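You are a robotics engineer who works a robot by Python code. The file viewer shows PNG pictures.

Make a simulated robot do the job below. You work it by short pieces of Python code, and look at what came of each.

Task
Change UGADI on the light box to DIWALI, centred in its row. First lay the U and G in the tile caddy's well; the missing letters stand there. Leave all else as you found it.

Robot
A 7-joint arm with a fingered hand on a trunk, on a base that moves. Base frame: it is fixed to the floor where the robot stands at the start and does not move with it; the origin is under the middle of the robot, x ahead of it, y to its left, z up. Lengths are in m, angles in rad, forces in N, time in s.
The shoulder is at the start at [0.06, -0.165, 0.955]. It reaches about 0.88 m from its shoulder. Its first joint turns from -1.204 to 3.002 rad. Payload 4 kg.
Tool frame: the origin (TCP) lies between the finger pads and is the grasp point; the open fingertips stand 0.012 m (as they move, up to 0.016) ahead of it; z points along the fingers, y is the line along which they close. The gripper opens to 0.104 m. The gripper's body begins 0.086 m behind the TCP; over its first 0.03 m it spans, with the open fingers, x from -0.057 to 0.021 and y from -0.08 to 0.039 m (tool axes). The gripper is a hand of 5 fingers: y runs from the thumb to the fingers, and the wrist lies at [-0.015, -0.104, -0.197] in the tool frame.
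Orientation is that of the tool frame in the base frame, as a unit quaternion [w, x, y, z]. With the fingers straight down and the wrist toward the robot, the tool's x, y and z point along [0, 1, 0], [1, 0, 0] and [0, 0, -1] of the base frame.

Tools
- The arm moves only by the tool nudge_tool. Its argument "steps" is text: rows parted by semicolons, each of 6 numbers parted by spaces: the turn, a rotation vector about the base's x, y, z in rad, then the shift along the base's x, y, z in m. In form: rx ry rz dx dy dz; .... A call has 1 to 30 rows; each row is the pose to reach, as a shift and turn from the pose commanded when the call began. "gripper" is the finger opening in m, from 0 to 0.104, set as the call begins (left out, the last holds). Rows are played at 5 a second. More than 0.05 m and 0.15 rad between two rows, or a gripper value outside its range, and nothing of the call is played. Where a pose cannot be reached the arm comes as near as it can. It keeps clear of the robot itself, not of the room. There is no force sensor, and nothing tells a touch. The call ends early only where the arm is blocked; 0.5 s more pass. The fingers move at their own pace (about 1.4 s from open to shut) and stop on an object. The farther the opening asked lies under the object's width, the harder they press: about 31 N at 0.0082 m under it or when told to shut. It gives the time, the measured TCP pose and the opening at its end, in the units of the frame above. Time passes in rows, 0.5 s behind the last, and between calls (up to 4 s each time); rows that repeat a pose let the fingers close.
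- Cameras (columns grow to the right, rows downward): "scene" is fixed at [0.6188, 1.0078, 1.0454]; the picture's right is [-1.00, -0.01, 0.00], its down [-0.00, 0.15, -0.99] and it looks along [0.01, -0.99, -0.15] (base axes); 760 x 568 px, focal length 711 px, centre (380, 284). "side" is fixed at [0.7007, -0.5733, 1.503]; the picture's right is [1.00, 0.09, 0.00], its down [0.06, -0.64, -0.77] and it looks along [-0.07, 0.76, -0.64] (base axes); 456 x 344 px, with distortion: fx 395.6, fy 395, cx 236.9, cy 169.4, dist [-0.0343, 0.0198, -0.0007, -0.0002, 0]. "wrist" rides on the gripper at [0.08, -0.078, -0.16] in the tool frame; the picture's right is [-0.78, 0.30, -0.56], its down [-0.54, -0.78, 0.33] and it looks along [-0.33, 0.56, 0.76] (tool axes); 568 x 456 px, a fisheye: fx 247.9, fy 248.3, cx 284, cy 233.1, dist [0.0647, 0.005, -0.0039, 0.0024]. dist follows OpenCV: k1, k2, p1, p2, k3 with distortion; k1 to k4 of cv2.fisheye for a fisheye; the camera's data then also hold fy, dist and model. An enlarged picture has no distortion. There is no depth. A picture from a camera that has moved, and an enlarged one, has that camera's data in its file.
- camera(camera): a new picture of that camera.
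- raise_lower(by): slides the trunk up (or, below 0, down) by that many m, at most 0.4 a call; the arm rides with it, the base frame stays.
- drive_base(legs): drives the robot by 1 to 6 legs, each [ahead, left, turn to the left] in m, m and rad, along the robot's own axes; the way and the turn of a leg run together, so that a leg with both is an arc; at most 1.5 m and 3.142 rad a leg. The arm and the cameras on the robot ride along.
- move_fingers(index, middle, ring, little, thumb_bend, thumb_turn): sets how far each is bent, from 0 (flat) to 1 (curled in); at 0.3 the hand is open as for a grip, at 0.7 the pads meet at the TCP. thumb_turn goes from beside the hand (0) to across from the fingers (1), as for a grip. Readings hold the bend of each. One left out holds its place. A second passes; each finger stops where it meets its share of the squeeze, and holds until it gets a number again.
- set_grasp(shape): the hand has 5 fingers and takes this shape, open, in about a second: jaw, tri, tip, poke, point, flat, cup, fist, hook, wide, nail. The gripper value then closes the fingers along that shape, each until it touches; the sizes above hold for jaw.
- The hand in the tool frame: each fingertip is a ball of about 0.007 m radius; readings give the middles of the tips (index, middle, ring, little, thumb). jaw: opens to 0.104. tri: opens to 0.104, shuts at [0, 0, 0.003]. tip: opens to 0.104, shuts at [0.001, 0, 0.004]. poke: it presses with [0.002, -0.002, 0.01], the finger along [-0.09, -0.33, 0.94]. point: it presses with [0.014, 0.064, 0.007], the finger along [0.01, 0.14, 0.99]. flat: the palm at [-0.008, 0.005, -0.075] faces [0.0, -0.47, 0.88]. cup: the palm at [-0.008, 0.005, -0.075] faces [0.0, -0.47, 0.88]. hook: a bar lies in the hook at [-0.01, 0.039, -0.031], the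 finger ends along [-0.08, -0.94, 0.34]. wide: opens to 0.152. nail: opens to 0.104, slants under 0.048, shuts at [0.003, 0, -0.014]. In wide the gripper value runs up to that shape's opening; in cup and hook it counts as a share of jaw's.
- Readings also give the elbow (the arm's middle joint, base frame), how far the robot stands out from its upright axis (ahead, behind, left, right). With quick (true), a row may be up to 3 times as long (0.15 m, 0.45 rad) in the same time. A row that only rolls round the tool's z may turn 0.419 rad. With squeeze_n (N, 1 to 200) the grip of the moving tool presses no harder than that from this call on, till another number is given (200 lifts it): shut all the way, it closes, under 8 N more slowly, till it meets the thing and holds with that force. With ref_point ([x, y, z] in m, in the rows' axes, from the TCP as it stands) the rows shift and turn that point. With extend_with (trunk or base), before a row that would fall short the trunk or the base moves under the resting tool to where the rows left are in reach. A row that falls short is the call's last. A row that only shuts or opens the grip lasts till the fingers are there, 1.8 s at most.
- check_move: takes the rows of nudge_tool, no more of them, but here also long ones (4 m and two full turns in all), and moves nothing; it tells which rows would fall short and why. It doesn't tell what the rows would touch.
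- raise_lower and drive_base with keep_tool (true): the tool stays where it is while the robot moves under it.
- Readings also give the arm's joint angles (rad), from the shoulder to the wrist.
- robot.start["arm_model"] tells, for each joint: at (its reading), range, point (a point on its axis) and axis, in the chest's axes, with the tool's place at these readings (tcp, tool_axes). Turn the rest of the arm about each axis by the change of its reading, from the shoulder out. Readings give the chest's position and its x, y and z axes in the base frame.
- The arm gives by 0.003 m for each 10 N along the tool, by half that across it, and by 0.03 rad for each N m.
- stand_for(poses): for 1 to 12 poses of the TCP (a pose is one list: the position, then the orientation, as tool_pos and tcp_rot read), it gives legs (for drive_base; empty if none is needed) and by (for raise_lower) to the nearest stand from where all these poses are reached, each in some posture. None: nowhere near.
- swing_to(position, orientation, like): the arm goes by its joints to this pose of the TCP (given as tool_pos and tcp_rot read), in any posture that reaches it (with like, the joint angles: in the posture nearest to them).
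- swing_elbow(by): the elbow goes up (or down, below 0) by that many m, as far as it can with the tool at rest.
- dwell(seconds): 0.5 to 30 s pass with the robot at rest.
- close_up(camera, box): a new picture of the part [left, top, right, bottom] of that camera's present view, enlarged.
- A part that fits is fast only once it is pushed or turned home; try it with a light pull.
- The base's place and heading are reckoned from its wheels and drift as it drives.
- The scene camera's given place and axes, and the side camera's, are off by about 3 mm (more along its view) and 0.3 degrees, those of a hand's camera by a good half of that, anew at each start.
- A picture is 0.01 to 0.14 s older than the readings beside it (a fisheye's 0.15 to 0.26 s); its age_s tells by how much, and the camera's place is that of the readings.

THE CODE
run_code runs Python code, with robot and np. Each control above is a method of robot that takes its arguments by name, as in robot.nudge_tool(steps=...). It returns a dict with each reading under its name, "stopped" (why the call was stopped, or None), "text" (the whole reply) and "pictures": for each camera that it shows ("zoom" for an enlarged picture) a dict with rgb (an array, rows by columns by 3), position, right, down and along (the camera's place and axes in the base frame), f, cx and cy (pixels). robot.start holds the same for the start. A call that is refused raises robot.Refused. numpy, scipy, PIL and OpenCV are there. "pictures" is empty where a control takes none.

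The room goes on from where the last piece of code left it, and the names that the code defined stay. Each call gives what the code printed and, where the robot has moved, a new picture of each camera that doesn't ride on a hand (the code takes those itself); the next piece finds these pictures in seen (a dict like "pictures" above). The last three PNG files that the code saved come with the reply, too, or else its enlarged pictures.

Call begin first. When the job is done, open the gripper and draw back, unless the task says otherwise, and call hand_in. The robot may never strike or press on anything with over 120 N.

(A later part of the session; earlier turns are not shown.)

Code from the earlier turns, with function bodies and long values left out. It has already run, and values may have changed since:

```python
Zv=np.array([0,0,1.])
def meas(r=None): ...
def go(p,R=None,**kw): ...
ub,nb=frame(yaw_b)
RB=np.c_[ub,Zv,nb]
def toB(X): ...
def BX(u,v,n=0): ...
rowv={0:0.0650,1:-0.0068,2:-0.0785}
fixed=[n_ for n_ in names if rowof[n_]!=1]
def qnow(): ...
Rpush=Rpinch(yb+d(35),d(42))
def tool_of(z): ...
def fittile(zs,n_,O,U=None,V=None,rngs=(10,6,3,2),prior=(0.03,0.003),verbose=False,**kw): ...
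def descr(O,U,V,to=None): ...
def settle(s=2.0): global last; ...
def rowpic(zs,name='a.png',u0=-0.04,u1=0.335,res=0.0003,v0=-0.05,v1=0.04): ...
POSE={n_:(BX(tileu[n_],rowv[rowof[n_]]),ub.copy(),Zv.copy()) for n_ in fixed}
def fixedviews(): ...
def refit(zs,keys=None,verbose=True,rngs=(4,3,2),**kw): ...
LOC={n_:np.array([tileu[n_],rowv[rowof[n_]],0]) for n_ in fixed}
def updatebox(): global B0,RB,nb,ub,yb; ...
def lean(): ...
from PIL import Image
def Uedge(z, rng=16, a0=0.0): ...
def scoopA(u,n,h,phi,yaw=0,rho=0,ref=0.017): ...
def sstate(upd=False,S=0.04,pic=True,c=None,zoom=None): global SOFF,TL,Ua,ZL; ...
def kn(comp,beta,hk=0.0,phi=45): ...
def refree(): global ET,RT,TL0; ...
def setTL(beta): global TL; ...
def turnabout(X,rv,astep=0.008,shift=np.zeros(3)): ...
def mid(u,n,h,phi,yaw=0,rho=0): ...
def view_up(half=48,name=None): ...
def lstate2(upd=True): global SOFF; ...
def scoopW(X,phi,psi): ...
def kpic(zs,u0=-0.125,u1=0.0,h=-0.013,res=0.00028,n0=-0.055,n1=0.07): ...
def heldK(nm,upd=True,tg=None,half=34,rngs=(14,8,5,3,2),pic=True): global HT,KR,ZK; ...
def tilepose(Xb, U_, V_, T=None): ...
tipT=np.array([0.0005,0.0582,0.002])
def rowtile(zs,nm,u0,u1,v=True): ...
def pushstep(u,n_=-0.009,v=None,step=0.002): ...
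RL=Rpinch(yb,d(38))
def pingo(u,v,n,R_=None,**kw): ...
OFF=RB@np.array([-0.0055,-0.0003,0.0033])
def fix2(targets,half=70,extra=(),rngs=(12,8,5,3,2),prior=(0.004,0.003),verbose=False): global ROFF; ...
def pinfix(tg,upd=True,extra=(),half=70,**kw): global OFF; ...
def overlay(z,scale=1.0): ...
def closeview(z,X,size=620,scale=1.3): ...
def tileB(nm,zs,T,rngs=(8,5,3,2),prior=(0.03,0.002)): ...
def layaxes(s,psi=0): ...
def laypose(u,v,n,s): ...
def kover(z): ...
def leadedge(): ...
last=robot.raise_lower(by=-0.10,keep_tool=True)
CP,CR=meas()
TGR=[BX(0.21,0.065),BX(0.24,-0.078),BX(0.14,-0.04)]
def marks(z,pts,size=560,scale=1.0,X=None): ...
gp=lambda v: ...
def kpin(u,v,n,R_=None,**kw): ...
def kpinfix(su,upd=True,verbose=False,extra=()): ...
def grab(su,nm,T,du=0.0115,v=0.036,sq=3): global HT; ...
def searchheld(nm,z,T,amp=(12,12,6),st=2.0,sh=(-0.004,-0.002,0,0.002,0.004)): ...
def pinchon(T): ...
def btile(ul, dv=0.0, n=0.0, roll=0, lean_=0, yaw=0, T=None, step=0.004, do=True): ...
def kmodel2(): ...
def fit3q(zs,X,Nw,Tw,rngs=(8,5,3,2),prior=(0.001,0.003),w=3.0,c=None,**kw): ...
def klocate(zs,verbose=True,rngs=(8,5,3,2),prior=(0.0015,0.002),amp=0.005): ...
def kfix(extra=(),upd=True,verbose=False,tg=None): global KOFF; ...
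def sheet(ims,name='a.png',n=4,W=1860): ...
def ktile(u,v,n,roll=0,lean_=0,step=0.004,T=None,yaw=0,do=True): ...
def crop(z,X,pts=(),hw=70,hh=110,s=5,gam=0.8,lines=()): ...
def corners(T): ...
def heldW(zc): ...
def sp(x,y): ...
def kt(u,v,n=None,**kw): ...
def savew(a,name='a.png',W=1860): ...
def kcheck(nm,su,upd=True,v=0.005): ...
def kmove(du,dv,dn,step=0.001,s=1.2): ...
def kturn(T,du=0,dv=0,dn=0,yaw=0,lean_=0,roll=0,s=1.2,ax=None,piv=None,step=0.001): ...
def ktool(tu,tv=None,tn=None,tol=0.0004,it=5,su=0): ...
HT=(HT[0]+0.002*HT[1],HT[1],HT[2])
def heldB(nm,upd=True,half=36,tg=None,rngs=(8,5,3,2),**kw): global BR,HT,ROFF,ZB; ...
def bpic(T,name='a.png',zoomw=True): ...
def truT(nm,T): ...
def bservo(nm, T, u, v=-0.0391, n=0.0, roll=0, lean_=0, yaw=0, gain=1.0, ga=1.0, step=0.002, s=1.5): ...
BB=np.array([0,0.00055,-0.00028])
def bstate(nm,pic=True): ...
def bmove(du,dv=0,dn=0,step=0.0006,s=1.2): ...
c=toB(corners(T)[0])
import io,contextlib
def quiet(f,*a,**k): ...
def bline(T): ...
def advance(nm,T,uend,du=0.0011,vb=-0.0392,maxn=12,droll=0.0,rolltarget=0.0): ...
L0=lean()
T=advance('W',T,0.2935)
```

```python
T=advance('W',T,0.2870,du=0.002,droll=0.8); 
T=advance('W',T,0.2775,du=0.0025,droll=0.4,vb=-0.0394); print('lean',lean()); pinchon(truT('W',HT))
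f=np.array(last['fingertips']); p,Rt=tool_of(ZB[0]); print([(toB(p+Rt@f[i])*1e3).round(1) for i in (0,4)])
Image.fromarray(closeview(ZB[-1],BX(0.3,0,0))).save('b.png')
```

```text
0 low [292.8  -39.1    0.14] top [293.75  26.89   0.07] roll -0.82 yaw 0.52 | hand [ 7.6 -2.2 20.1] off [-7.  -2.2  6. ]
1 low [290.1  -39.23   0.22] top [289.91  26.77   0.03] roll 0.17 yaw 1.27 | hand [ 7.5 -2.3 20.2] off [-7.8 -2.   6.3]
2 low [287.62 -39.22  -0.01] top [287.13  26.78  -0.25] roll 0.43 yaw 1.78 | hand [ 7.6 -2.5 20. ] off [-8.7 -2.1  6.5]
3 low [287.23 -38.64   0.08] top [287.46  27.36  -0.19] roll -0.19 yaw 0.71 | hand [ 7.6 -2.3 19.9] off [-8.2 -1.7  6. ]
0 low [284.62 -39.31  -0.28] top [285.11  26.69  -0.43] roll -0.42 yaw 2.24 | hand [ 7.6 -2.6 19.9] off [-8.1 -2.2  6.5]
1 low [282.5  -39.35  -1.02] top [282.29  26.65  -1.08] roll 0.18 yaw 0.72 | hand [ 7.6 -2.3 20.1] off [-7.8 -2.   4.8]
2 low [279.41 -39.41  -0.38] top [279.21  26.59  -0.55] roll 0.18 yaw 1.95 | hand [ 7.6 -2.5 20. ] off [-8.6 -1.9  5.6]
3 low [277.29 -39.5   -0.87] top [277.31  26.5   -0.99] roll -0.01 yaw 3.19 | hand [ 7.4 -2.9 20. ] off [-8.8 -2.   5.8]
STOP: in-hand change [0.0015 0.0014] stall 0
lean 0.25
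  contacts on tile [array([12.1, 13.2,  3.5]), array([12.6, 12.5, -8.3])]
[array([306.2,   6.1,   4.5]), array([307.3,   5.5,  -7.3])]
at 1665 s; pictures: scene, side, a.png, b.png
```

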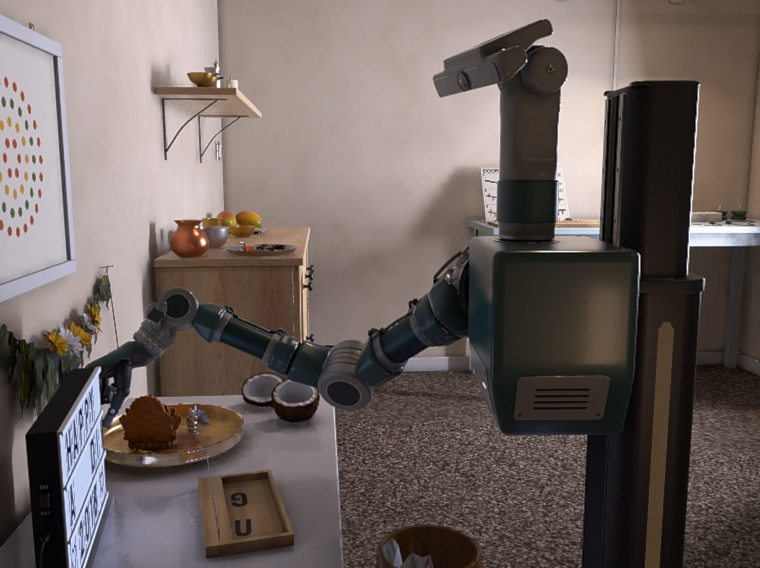

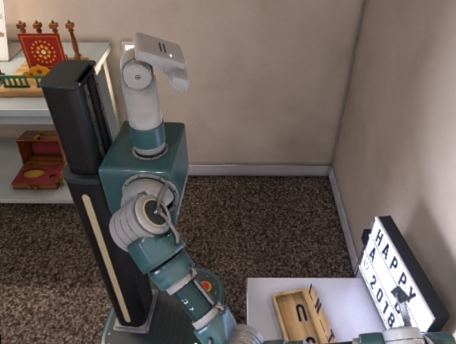

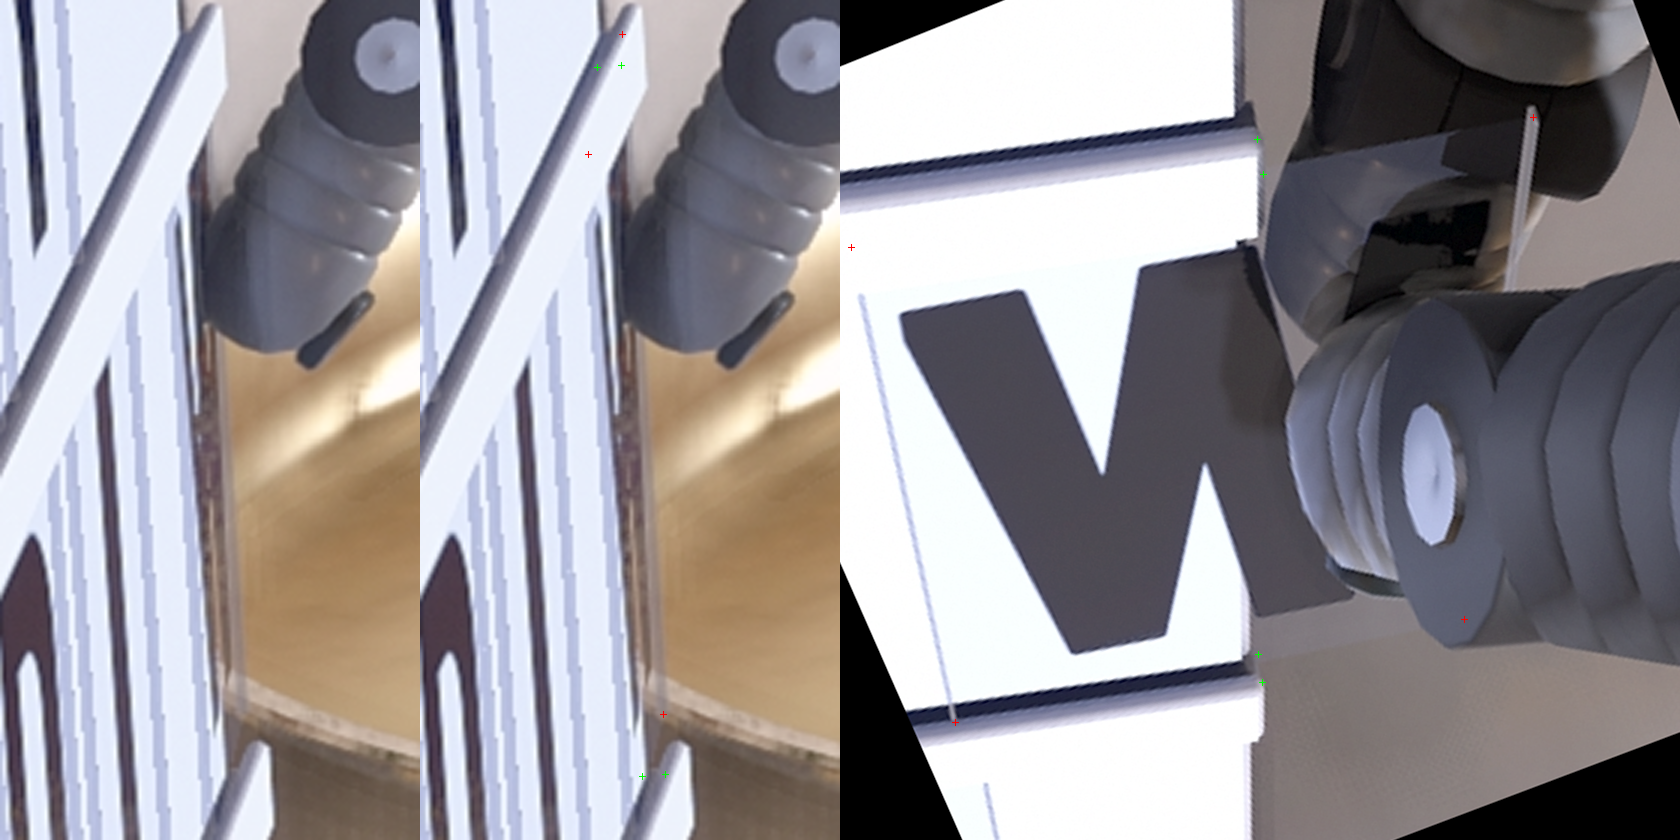

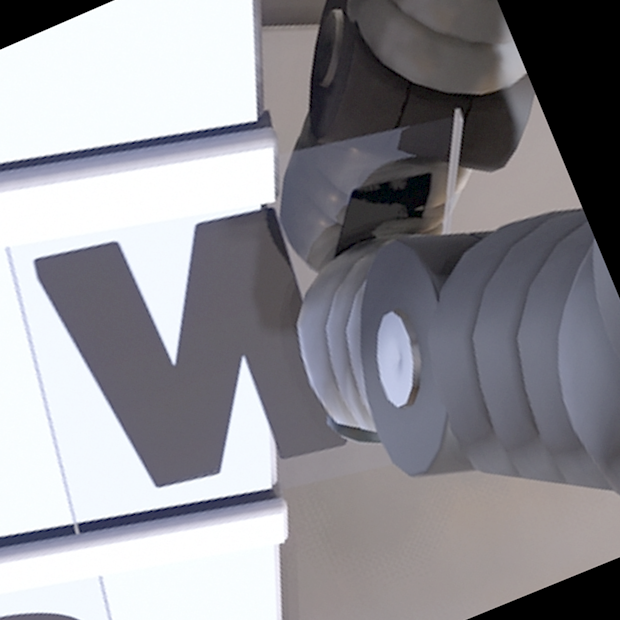

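```python
bmove(0,-0.0003,-0.0006); T=quiet(bstate,'W',pic=False); print(bline(T))
go(CP,gripper=0.010,hold=6,quiet=True); settle(1.5)
def freeB(nm,T,half=36,tg=None):
    global ZB
    p,Rt,zc=pinfix(tg or TGR,extra=[(T[0],half)]); ZB=zc
    O,U_,V_,inf=fittile(zc[-1:],nm,*T,rngs=(10,6,3,2),prior=(0.02,0.002),mincon=12,ratio=0.85); T=(O,U_,V_); print('  free',nm,descr(*truT(nm,T)),inf['n'],inf['of']); return T
TW=freeB('W',heldW(ZB)); bpic(truT('W',TW)); print(lean())
```

```text
low [277.2  -39.17  -0.19] top [278.28  26.81  -1.12] roll -0.93 yaw 0.53 | hand [ 7.8 -2.1 19.7] off [-8.2 -2.2  5. ]
pinch [308.02   4.64  -1.43] off [-8.2 -2.5  5. ] index [308.3   5.6  11.6] thumb [306.3   4.8 -13.7] rot [-5.  6.  3.]
  free W c [294.27  -6.82   0.16] roll -0.01 yaw -0.48 lean -0.15 190 216
0.27
at 1671 s; pictures: scene, side, a.png
```

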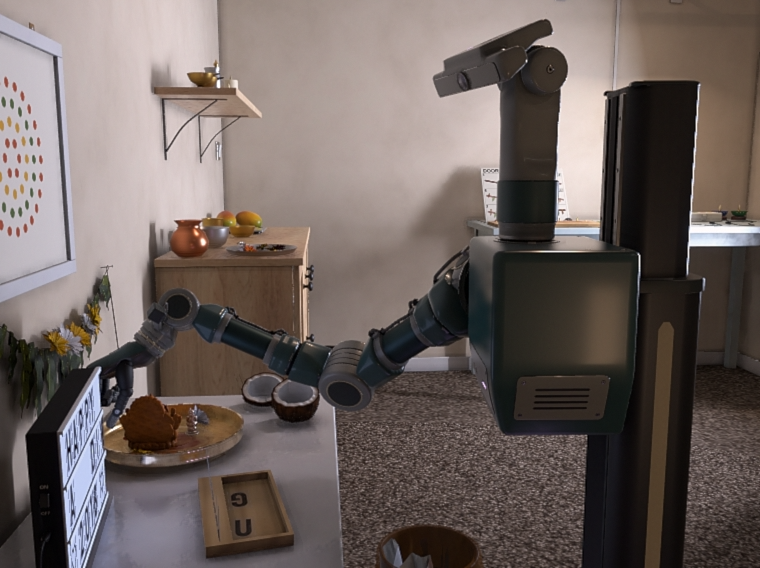

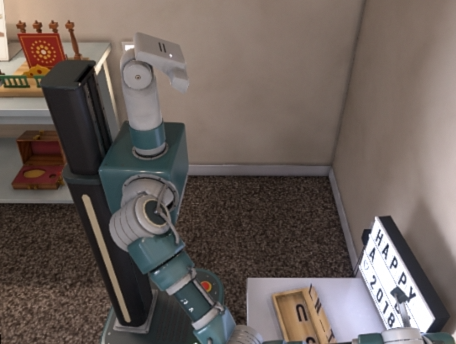

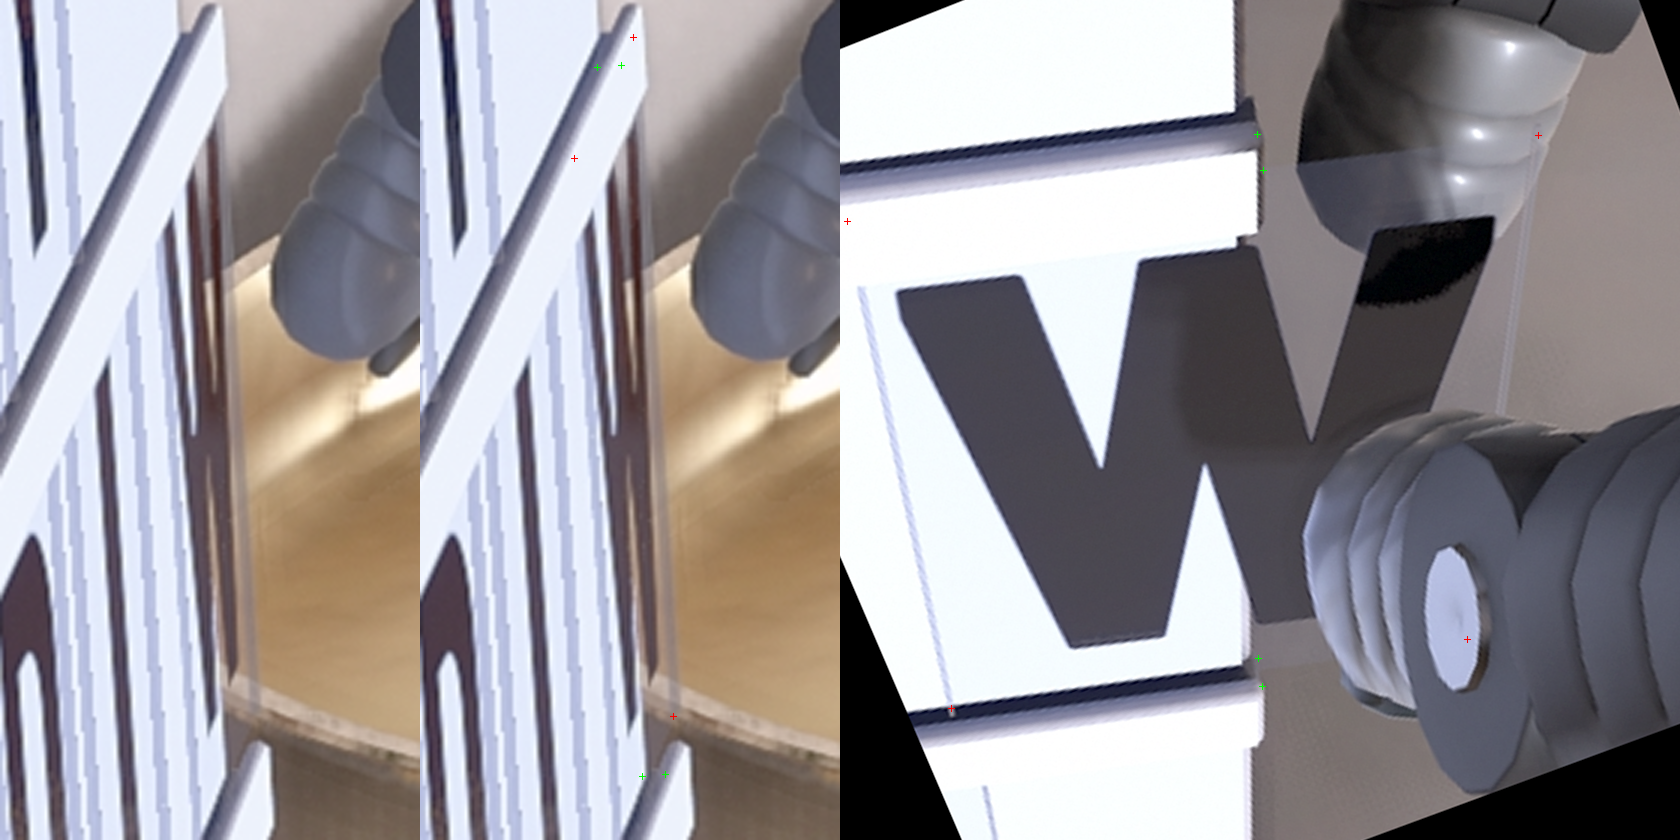

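```python
def idx(upd=True):
    p,Rt,zc=quiet(pinfix,TGR,upd=upd); f=np.array(last['fingertips']); x=toB(p+Rt@f[0]); print('  index',(x*1e3).round(2),'thumb',(toB(p+Rt@f[4])*1e3).round(1),'off',(OFF@RB*1e3).round(1)); return x
bmove(0.020,0,0,step=0.004,s=0.5); bmove(0,-0.022,-0.013,step=0.005,s=1.5); x=idx()
bmove(0.3215-x[0],-0.017-x[1],-0.0015-x[2],step=0.002,s=1.5); x=idx()
TW=freeB('W',TW); bpic(truT('W',TW))
```

```text
index [328.71 -15.66  -0.88] thumb [326.7 -16.4 -26.3] off [-7.8 -1.8  5.4]
  index [320.9  -17.52  -1.31] thumb [318.9 -18.3 -26.7] off [-8.4 -2.3  5.6]
pinch [320.64 -18.44 -14.39] off [-8.4 -2.3  5.6] index [320.9 -17.5  -1.3] thumb [318.9 -18.2 -26.7] rot [-5.  6.  3.]
  free W c [294.3   -6.65   0.06] roll -0.03 yaw -0.41 lean -0.18 208 227
at 1678 s; pictures: scene, side, a.png
```

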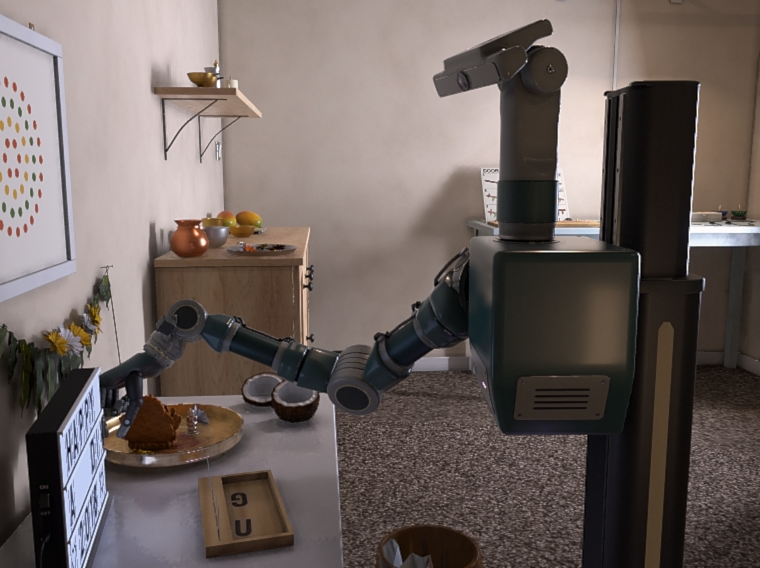

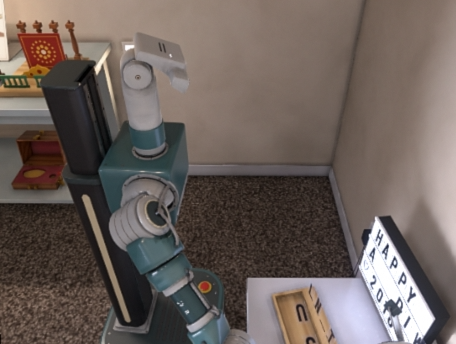

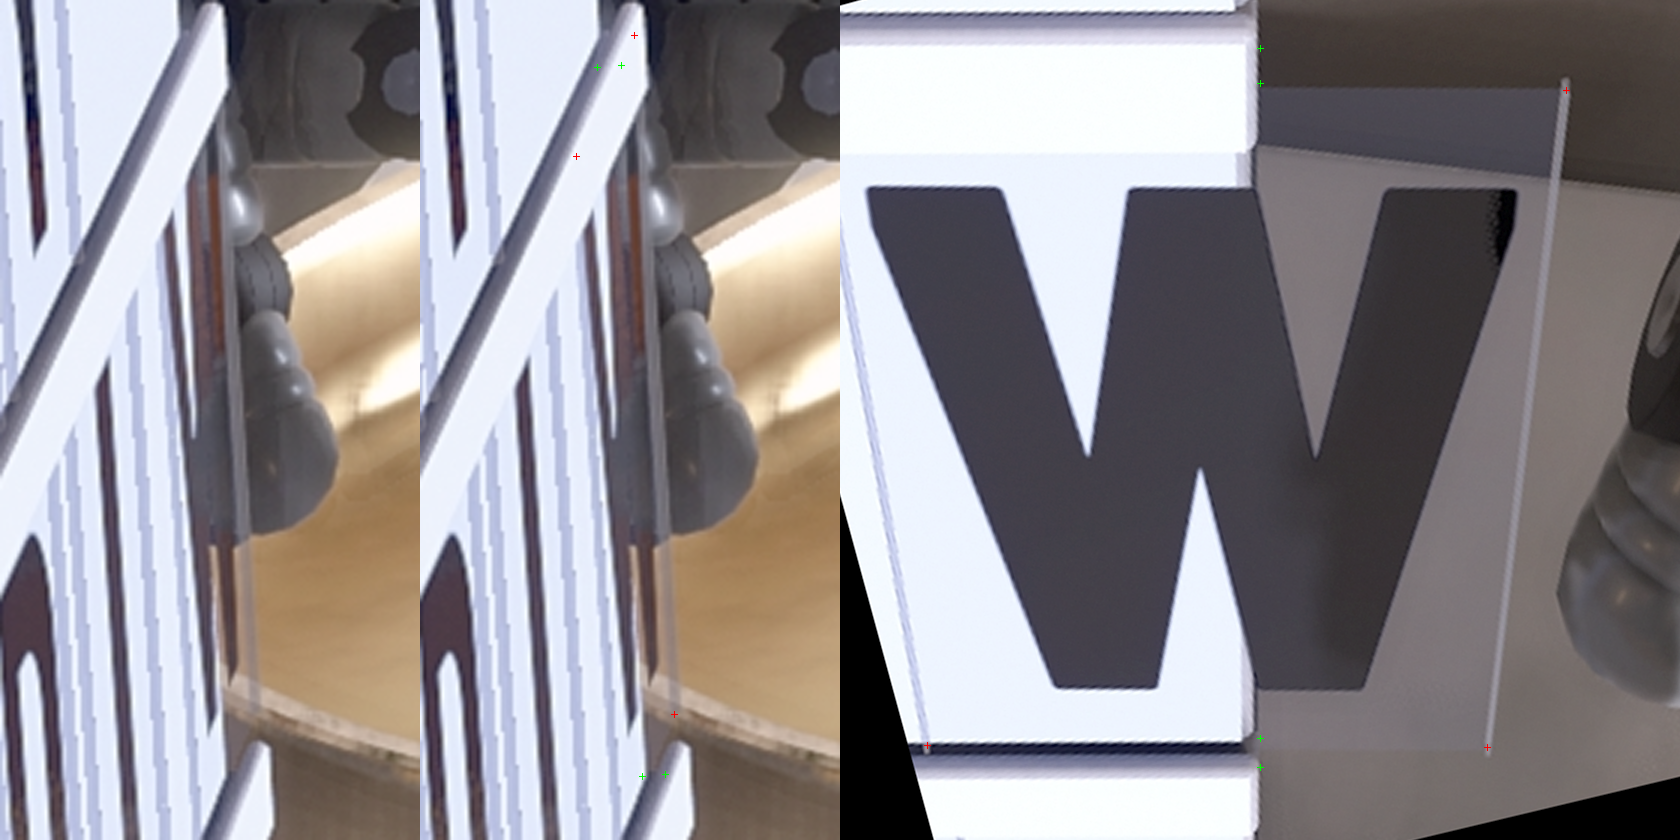

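```python
def ballpush(nm,TW,us,v=-0.017,n=-0.0015):
    x=idx()
    for u in us:
        bmove(u-x[0],0.5*(v-x[1]),0.5*(n-x[2]),step=0.0012,s=1.2); x=idx()
        c=toB(TW[0]); TW=(BX(min(c[0],x[0]-0.024),c[1],0),TW[1],TW[2]); TW=quiet(freeB,nm,TW); t=truT(nm,TW); print('   ',nm,descr(*t),'gap ball-edge %.2f'%((x[0]-toB(t[0])[0]-0.017)*1e3),'lean',lean())
        if abs(np.degrees((t[1]@RB)[1]))>1.5: print('tile tipped'); break
    bpic(truT(nm,TW)); return TW
TW=ballpush('W',TW,[0.316,0.311,0.3075])
```

```text
index [320.89 -17.5   -1.32] thumb [318.9 -18.2 -26.7] off [-8.4 -2.3  5.6]
  index [316.01 -17.11  -1.07] thumb [314.  -17.8 -26.5] off [-8.4 -2.1  5.9]
    W c [291.9   -6.7   -0.25] roll -0.00 yaw -0.62 lean -0.13 gap ball-edge 7.11 lean 0.27
  index [311.67 -17.47  -2.04] thumb [309.7 -18.2 -27.4] off [-7.7 -2.6  5.2]
    W c [287.65  -6.63  -0.36] roll -0.00 yaw -1.18 lean 0.00 gap ball-edge 7.02 lean 0.25
  index [307.02 -16.94  -1.57] thumb [305.  -17.7 -27. ] off [-8.2 -2.3  5.4]
    W c [282.81  -6.88  -0.01] roll -0.04 yaw -1.00 lean -0.11 gap ball-edge 7.21 lean 0.25
at 1686 s; pictures: scene, side, a.png
```

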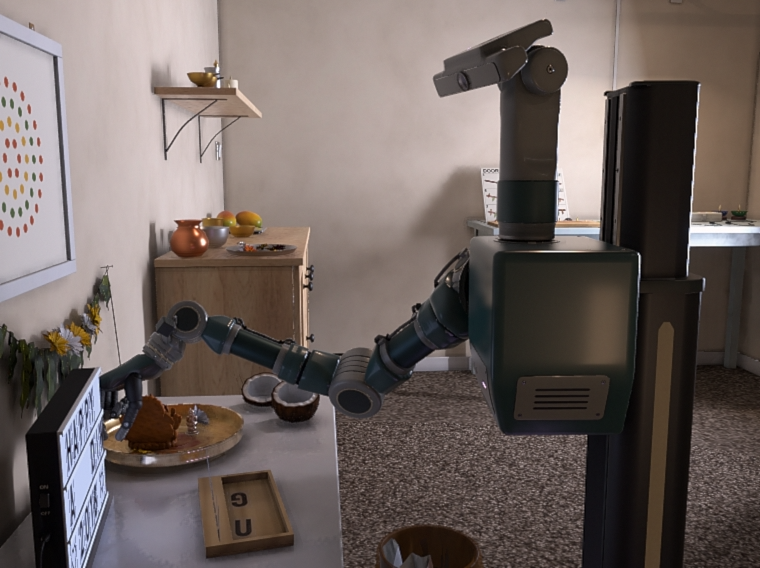

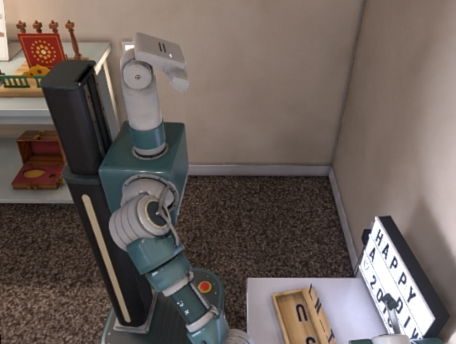

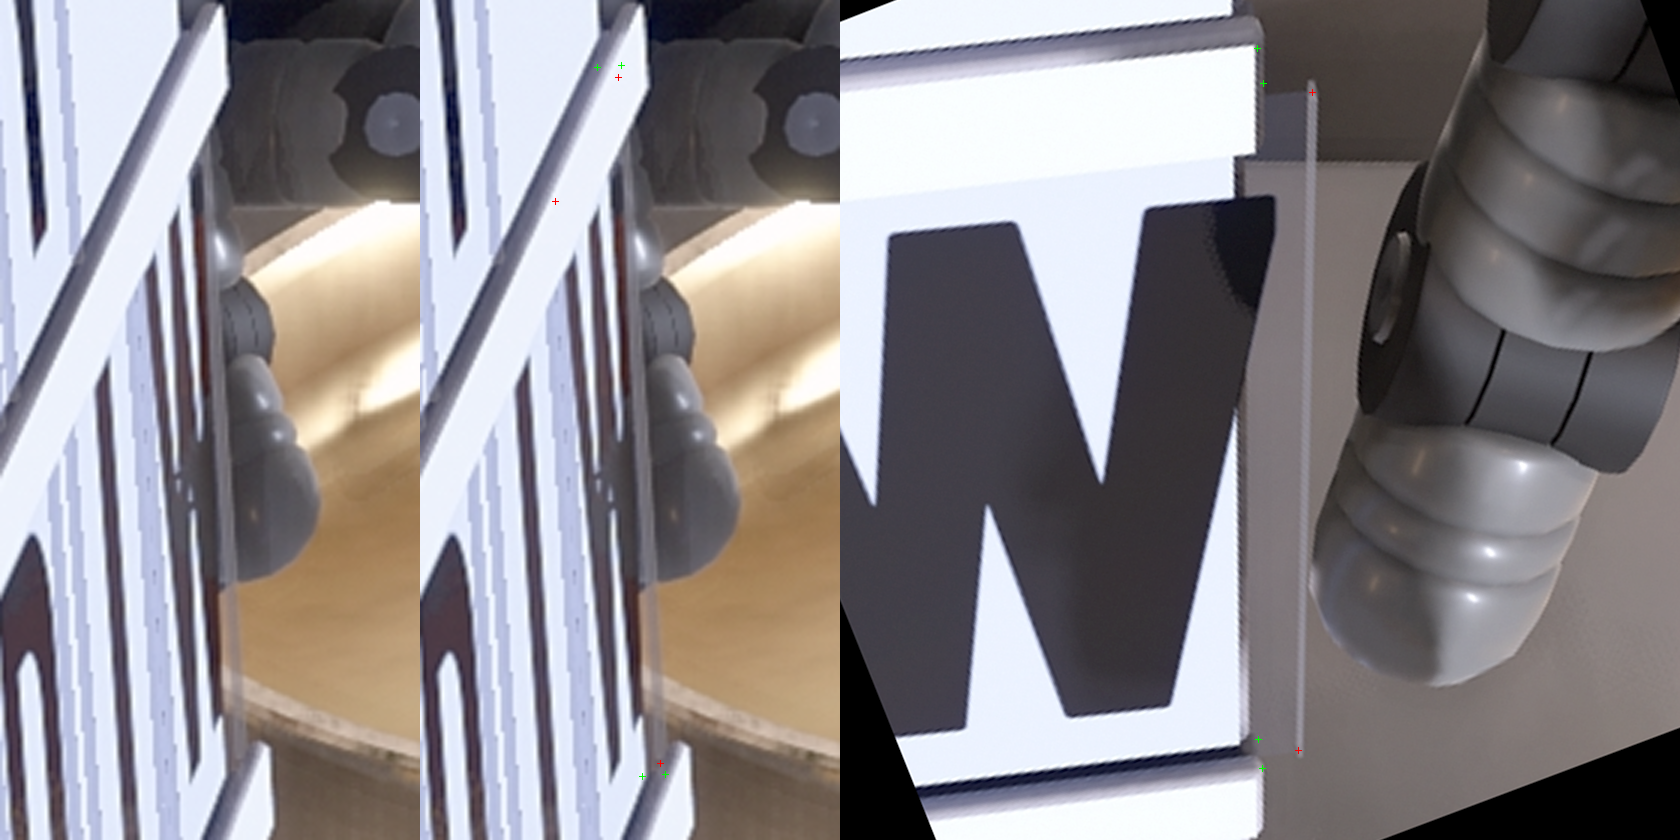

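```python
TW=ballpush('W',TW,[0.3057,0.3046])
bmove(0.012,0,0,step=0.004,s=0.5)
bmove(0.0,0.03,-0.07,step=0.015,s=1.5); x=idx()
zs=fixedviews(); refit(zs,verbose=False); updatebox()
```

```text
index [306.99 -16.96  -1.55] thumb [305.  -17.7 -26.9] off [-8.2 -2.3  5.4]
  index [305.65 -16.85  -1.43] thumb [303.7 -17.6 -26.8] off [-8.3 -2.2  5.5]
    W c [281.53  -6.93   0.07] roll -0.03 yaw -1.00 lean -0.09 gap ball-edge 7.12 lean 0.25
  index [304.75 -16.07  -1.77] thumb [302.7 -16.8 -27.2] off [-8.1 -1.3  5.2]
    W c [280.24  -6.89   0.  ] roll -0.03 yaw -1.02 lean -0.07 gap ball-edge 7.51 lean 0.25
  index [317.92  13.48 -71.61] thumb [315.9  12.7 -97. ] off [-7.  -1.8  5.4]
box origin [1011.84  181.18  625.  ] yaw 13.181 resid 0.21
at 1694 s; pictures: scene, side, a.png
```

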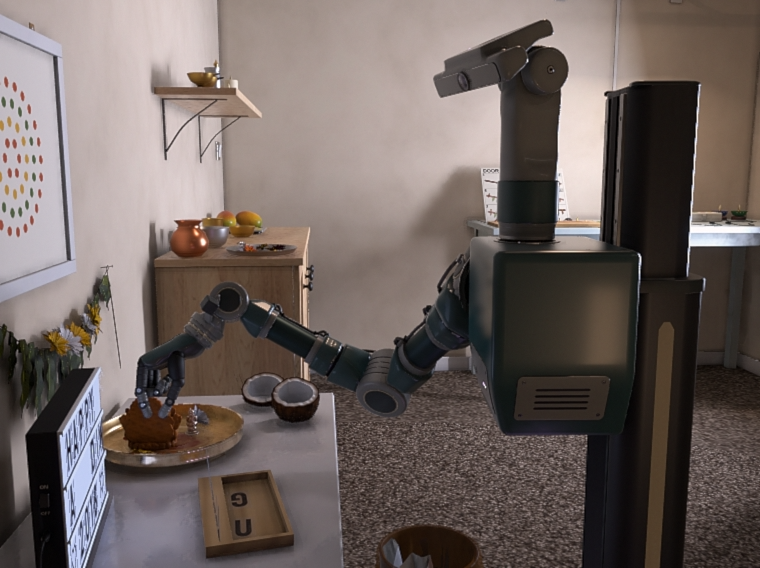

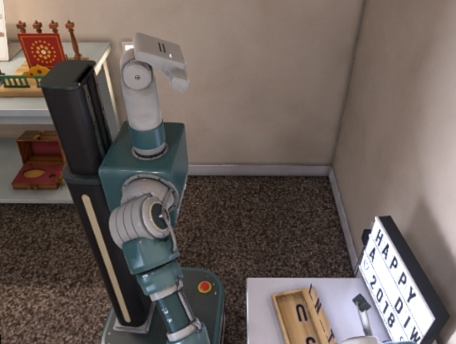

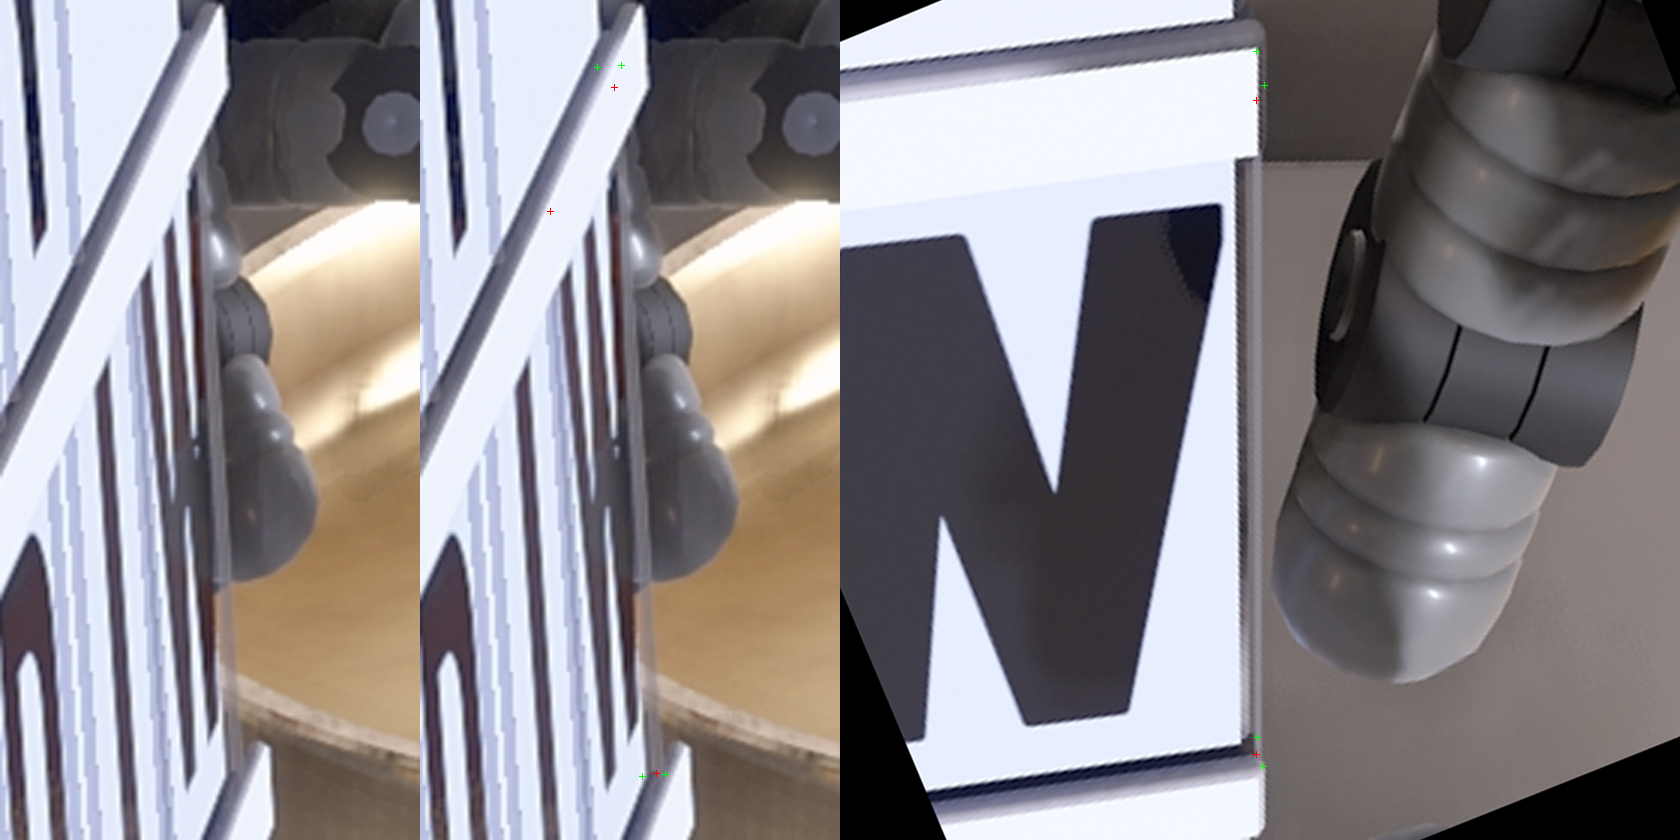

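```python
print(fixed, list(POSE))
mouth=[BX(0.2975,v,n) for v in (-0.0402,0.028) for n in (-0.001,0.001)]
p,Rt,zc=pinfix(TGR,verbose=True,extra=[(BX(0.27,0,0),40),(BX(0.2,0,0),40),(BX(0.05,0,0),40)])
for nm,a,b in (('W',0.26,0.3),('I',0.225,0.26),('D',0.18,0.22),('A',0.02,0.06)): rowtile(zc[3:],nm,a,b)
for k in POSE: print(k,descr(*POSE[k]),(LOC[k]*1e3).round(2))
rowpic(zc[3:]+zc[:3]); print(lean())
print(Rpush.round(3),rowv,tipT); print(RL.round(3))
```

```text
['H', 'A1', 'P1', 'P2', 'Y', 'h1', '2', '0', '1', '8', 'h2'] ['H', 'A1', 'P1', 'P2', 'Y', 'h1', '2', '0', '1', '8', 'h2']
fit n 3511/3511 rms 0.15 [ 0.21  1.21  2.65  0.22  0.   -1.2 ] sd [0.05 0.05 0.05 0.01 0.01 0.01]
pinch [317.75  12.66 -84.78] off [-6.4 -1.6  5.2] index [318.   13.6 -71.7] thumb [316.   12.9 -97.1] rot [-5.  3.  3.]
W c [280.59  -6.74  -0.06] roll 0.47 yaw -0.96 lean -0.16 209 227
I c [242.47  -6.92   0.07] roll -0.07 yaw 0.06 lean -0.12 184 184
D c [199.38  -6.28  -0.43] roll 0.17 yaw -0.21 lean -0.03 229 229
A c [36.38 -6.77 -0.07] roll -0.01 yaw 0.53 lean -0.02 181 181
H c [39.18 64.98 -0.09] roll 0.02 yaw 0.06 lean 0.02 [39.2 65.   0. ]
A1 c [81.77 64.95 -0.03] roll 0.05 yaw 0.07 lean 0.01 [81.8 65.   0. ]
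P1 c [128.35  64.94  -0.07] roll 0.03 yaw 0.09 lean 0.00 [128.4  65.    0. ]
P2 c [175.44  64.94  -0.09] roll -0.00 yaw 0.17 lean -0.01 [175.5  65.    0. ]
Y c [217.06  64.89  -0.01] roll -0.10 yaw 0.29 lean 0.01 [217.1  65.    0. ]
h1 c [ 25.04 -78.57   0.02] roll -0.02 yaw 0.03 lean 0.05 [ 25.1 -78.5   0. ]
2 c [ 80.17 -78.57   0.12] roll -0.06 yaw 0.09 lean -0.02 [ 80.2 -78.5   0. ]
0 c [123.62 -78.54   0.12] roll -0.01 yaw 0.12 lean -0.01 [123.6 -78.5   0. ]
1 c [159.77 -78.57   0.01] roll 0.00 yaw 0.04 lean 0.02 [159.8 -78.5   0. ]
8 c [197.28 -78.58   0.02] roll -0.01 yaw 0.19 lean -0.02 [197.2 -78.5   0. ]
h2 c [261.52 -78.54   0.01] roll 0.11 yaw 0.15 lean -0.03 [261.3 -78.5   0. ]
-0.22
[[-0.499  0.666  0.555]
 [ 0.445  0.746 -0.495]
 [-0.743  0.    -0.669]] {0: 0.065, 1: -0.0068, 2: -0.0785} [0.0005 0.0582 0.002 ]
[[-0.142  0.973  0.182]
 [ 0.599  0.23  -0.767]
 [-0.788  0.    -0.616]]
at 1694 s; pictures: a.png
```

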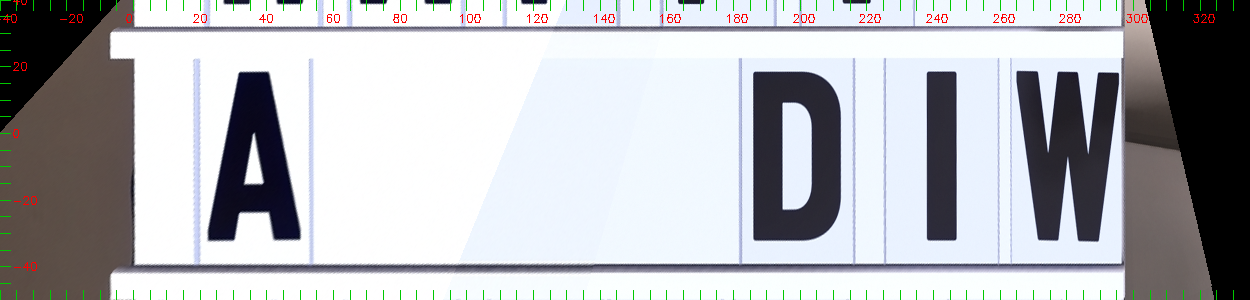

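```python
import linecache
src={int(k[4:]):''.join(v[2]) for k,v in linecache.cache.items() if k.startswith('code') and k[4:].isdigit()}
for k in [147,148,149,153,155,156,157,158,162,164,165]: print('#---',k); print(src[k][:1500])
print(last['robot x, y, heading'],last['chest position'],qnow())
```

```text
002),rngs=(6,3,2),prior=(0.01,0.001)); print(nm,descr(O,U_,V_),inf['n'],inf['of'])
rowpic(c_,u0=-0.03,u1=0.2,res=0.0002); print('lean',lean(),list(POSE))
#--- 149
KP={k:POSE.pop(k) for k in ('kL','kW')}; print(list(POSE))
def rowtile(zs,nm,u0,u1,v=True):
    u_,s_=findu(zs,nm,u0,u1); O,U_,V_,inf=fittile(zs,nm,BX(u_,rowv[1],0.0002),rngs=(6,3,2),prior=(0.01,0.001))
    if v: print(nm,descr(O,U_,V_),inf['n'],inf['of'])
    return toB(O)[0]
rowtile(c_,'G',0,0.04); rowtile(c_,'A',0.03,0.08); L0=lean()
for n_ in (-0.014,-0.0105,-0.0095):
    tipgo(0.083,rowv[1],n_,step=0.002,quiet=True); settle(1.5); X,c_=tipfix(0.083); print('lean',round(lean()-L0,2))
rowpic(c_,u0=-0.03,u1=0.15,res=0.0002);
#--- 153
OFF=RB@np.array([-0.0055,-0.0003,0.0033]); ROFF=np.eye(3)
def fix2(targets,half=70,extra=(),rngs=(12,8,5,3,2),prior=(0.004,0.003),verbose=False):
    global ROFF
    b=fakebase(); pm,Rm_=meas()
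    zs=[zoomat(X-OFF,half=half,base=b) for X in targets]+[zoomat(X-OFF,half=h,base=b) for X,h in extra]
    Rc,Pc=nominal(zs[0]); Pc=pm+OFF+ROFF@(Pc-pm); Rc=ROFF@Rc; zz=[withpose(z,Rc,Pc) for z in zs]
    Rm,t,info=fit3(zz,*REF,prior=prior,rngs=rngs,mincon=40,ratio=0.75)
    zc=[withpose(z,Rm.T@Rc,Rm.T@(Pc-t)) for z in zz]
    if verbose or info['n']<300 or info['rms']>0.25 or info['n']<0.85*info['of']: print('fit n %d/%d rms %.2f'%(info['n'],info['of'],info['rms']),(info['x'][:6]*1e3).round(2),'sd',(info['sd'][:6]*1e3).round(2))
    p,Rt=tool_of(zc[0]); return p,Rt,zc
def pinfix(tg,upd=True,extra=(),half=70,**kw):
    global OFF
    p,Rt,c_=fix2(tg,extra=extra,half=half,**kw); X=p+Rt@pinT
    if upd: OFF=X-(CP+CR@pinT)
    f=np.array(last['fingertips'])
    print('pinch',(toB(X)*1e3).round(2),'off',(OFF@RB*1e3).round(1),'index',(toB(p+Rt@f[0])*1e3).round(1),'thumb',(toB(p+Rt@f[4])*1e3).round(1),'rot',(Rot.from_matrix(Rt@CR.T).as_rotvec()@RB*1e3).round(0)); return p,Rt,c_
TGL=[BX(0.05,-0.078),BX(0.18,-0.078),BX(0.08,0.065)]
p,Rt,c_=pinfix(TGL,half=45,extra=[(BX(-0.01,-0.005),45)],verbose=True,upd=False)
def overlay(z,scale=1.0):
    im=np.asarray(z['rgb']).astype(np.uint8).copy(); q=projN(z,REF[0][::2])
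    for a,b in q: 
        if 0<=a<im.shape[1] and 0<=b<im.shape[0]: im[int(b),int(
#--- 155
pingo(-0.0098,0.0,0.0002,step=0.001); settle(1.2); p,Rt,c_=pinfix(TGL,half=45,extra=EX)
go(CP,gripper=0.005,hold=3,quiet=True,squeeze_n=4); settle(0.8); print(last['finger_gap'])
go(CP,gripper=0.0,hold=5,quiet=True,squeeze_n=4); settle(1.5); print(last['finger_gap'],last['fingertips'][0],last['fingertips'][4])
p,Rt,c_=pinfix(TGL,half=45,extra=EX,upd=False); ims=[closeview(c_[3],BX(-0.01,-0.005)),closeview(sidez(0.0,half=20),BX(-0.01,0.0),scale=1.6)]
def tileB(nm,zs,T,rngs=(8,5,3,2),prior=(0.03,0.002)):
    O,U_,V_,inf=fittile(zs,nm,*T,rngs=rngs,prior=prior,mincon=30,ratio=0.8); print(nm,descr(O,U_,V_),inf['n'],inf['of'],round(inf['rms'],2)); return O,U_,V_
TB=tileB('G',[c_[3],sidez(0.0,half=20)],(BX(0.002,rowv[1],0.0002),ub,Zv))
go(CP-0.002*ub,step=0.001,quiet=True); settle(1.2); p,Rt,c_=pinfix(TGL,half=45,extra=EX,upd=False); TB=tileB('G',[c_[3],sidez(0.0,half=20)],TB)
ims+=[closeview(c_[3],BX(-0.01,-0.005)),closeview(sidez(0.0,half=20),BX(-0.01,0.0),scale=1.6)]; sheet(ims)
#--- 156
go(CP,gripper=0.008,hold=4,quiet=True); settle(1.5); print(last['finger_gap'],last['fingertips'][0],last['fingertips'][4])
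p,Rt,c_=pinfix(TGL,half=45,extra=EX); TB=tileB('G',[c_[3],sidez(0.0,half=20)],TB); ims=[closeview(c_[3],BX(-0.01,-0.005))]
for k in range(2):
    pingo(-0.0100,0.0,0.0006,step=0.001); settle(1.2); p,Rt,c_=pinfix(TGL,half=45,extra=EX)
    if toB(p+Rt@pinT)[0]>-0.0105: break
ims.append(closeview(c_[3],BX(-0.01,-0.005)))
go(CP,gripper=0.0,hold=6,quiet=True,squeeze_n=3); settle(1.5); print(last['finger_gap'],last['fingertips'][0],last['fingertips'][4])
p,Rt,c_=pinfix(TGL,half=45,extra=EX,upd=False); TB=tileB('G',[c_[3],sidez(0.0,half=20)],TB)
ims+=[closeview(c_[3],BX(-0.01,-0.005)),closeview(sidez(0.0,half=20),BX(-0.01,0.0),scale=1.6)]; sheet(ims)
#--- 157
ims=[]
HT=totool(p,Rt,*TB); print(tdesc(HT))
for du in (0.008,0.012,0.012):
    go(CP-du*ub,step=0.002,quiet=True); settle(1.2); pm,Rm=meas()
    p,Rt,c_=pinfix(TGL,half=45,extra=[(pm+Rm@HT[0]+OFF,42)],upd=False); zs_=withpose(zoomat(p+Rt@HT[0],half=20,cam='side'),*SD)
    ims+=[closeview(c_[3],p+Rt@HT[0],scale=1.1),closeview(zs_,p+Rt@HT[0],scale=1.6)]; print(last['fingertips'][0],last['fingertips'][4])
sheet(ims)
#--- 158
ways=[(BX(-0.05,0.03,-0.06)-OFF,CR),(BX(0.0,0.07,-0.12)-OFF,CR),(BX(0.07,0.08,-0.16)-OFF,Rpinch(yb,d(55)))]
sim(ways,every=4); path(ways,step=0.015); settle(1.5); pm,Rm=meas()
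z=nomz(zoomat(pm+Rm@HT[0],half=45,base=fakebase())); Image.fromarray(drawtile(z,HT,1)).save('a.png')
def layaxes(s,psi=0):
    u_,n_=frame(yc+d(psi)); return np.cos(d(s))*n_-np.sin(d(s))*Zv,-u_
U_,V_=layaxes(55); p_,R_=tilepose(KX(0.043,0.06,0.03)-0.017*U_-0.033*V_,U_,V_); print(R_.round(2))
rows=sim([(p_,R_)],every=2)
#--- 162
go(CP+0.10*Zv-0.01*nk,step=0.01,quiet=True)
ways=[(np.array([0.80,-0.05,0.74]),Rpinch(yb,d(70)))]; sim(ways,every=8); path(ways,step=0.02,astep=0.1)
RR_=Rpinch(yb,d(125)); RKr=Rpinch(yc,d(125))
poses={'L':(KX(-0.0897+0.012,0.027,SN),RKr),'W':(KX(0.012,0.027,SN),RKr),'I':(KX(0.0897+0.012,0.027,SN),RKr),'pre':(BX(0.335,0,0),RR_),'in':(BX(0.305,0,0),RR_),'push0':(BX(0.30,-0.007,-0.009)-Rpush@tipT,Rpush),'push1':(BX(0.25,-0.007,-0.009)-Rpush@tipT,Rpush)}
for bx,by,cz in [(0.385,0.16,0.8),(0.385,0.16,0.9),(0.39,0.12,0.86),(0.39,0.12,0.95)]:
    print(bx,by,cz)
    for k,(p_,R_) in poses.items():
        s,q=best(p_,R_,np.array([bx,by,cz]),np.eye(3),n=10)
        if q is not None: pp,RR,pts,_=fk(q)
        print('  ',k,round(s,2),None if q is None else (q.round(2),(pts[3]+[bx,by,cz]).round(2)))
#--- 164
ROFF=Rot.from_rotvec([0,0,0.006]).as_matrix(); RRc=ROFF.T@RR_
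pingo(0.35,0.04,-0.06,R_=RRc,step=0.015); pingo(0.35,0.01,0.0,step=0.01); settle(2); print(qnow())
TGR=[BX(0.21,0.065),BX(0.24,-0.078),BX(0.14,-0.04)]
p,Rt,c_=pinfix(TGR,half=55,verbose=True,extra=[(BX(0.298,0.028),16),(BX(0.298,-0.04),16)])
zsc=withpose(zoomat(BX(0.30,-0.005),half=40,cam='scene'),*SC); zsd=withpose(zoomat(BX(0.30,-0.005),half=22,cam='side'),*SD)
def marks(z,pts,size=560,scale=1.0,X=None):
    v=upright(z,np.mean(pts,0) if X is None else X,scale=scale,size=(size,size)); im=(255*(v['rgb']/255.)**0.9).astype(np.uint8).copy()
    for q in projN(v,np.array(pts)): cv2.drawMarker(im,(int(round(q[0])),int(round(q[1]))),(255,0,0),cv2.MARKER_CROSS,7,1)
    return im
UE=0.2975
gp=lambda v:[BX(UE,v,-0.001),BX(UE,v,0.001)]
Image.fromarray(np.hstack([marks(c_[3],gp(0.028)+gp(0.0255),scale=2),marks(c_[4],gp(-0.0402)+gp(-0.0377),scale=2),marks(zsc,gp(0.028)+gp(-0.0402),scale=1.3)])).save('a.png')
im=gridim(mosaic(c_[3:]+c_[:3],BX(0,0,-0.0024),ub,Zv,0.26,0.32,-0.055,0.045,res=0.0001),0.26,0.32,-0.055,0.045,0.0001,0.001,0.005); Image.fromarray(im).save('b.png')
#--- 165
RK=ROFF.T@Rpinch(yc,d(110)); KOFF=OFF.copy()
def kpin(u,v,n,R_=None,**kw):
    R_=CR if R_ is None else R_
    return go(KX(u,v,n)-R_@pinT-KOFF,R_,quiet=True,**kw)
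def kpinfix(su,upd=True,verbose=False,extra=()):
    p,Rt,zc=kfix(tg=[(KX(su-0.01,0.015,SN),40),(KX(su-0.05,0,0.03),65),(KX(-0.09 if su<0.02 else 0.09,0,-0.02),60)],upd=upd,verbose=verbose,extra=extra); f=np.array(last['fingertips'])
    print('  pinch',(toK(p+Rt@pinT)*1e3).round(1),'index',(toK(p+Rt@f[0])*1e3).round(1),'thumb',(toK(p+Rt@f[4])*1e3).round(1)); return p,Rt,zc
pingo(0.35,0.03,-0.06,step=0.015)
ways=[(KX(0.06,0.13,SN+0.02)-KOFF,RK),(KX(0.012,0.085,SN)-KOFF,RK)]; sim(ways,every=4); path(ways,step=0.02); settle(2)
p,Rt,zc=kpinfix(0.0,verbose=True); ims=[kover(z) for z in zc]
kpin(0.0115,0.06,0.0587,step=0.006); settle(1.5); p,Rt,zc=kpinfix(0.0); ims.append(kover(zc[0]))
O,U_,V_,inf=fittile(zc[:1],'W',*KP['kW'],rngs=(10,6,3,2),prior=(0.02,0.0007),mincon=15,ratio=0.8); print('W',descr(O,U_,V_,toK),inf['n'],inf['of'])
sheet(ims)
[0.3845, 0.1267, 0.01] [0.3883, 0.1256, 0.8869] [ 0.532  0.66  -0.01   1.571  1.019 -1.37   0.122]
at 1694 s; pictures: none, as the robot has not moved
```

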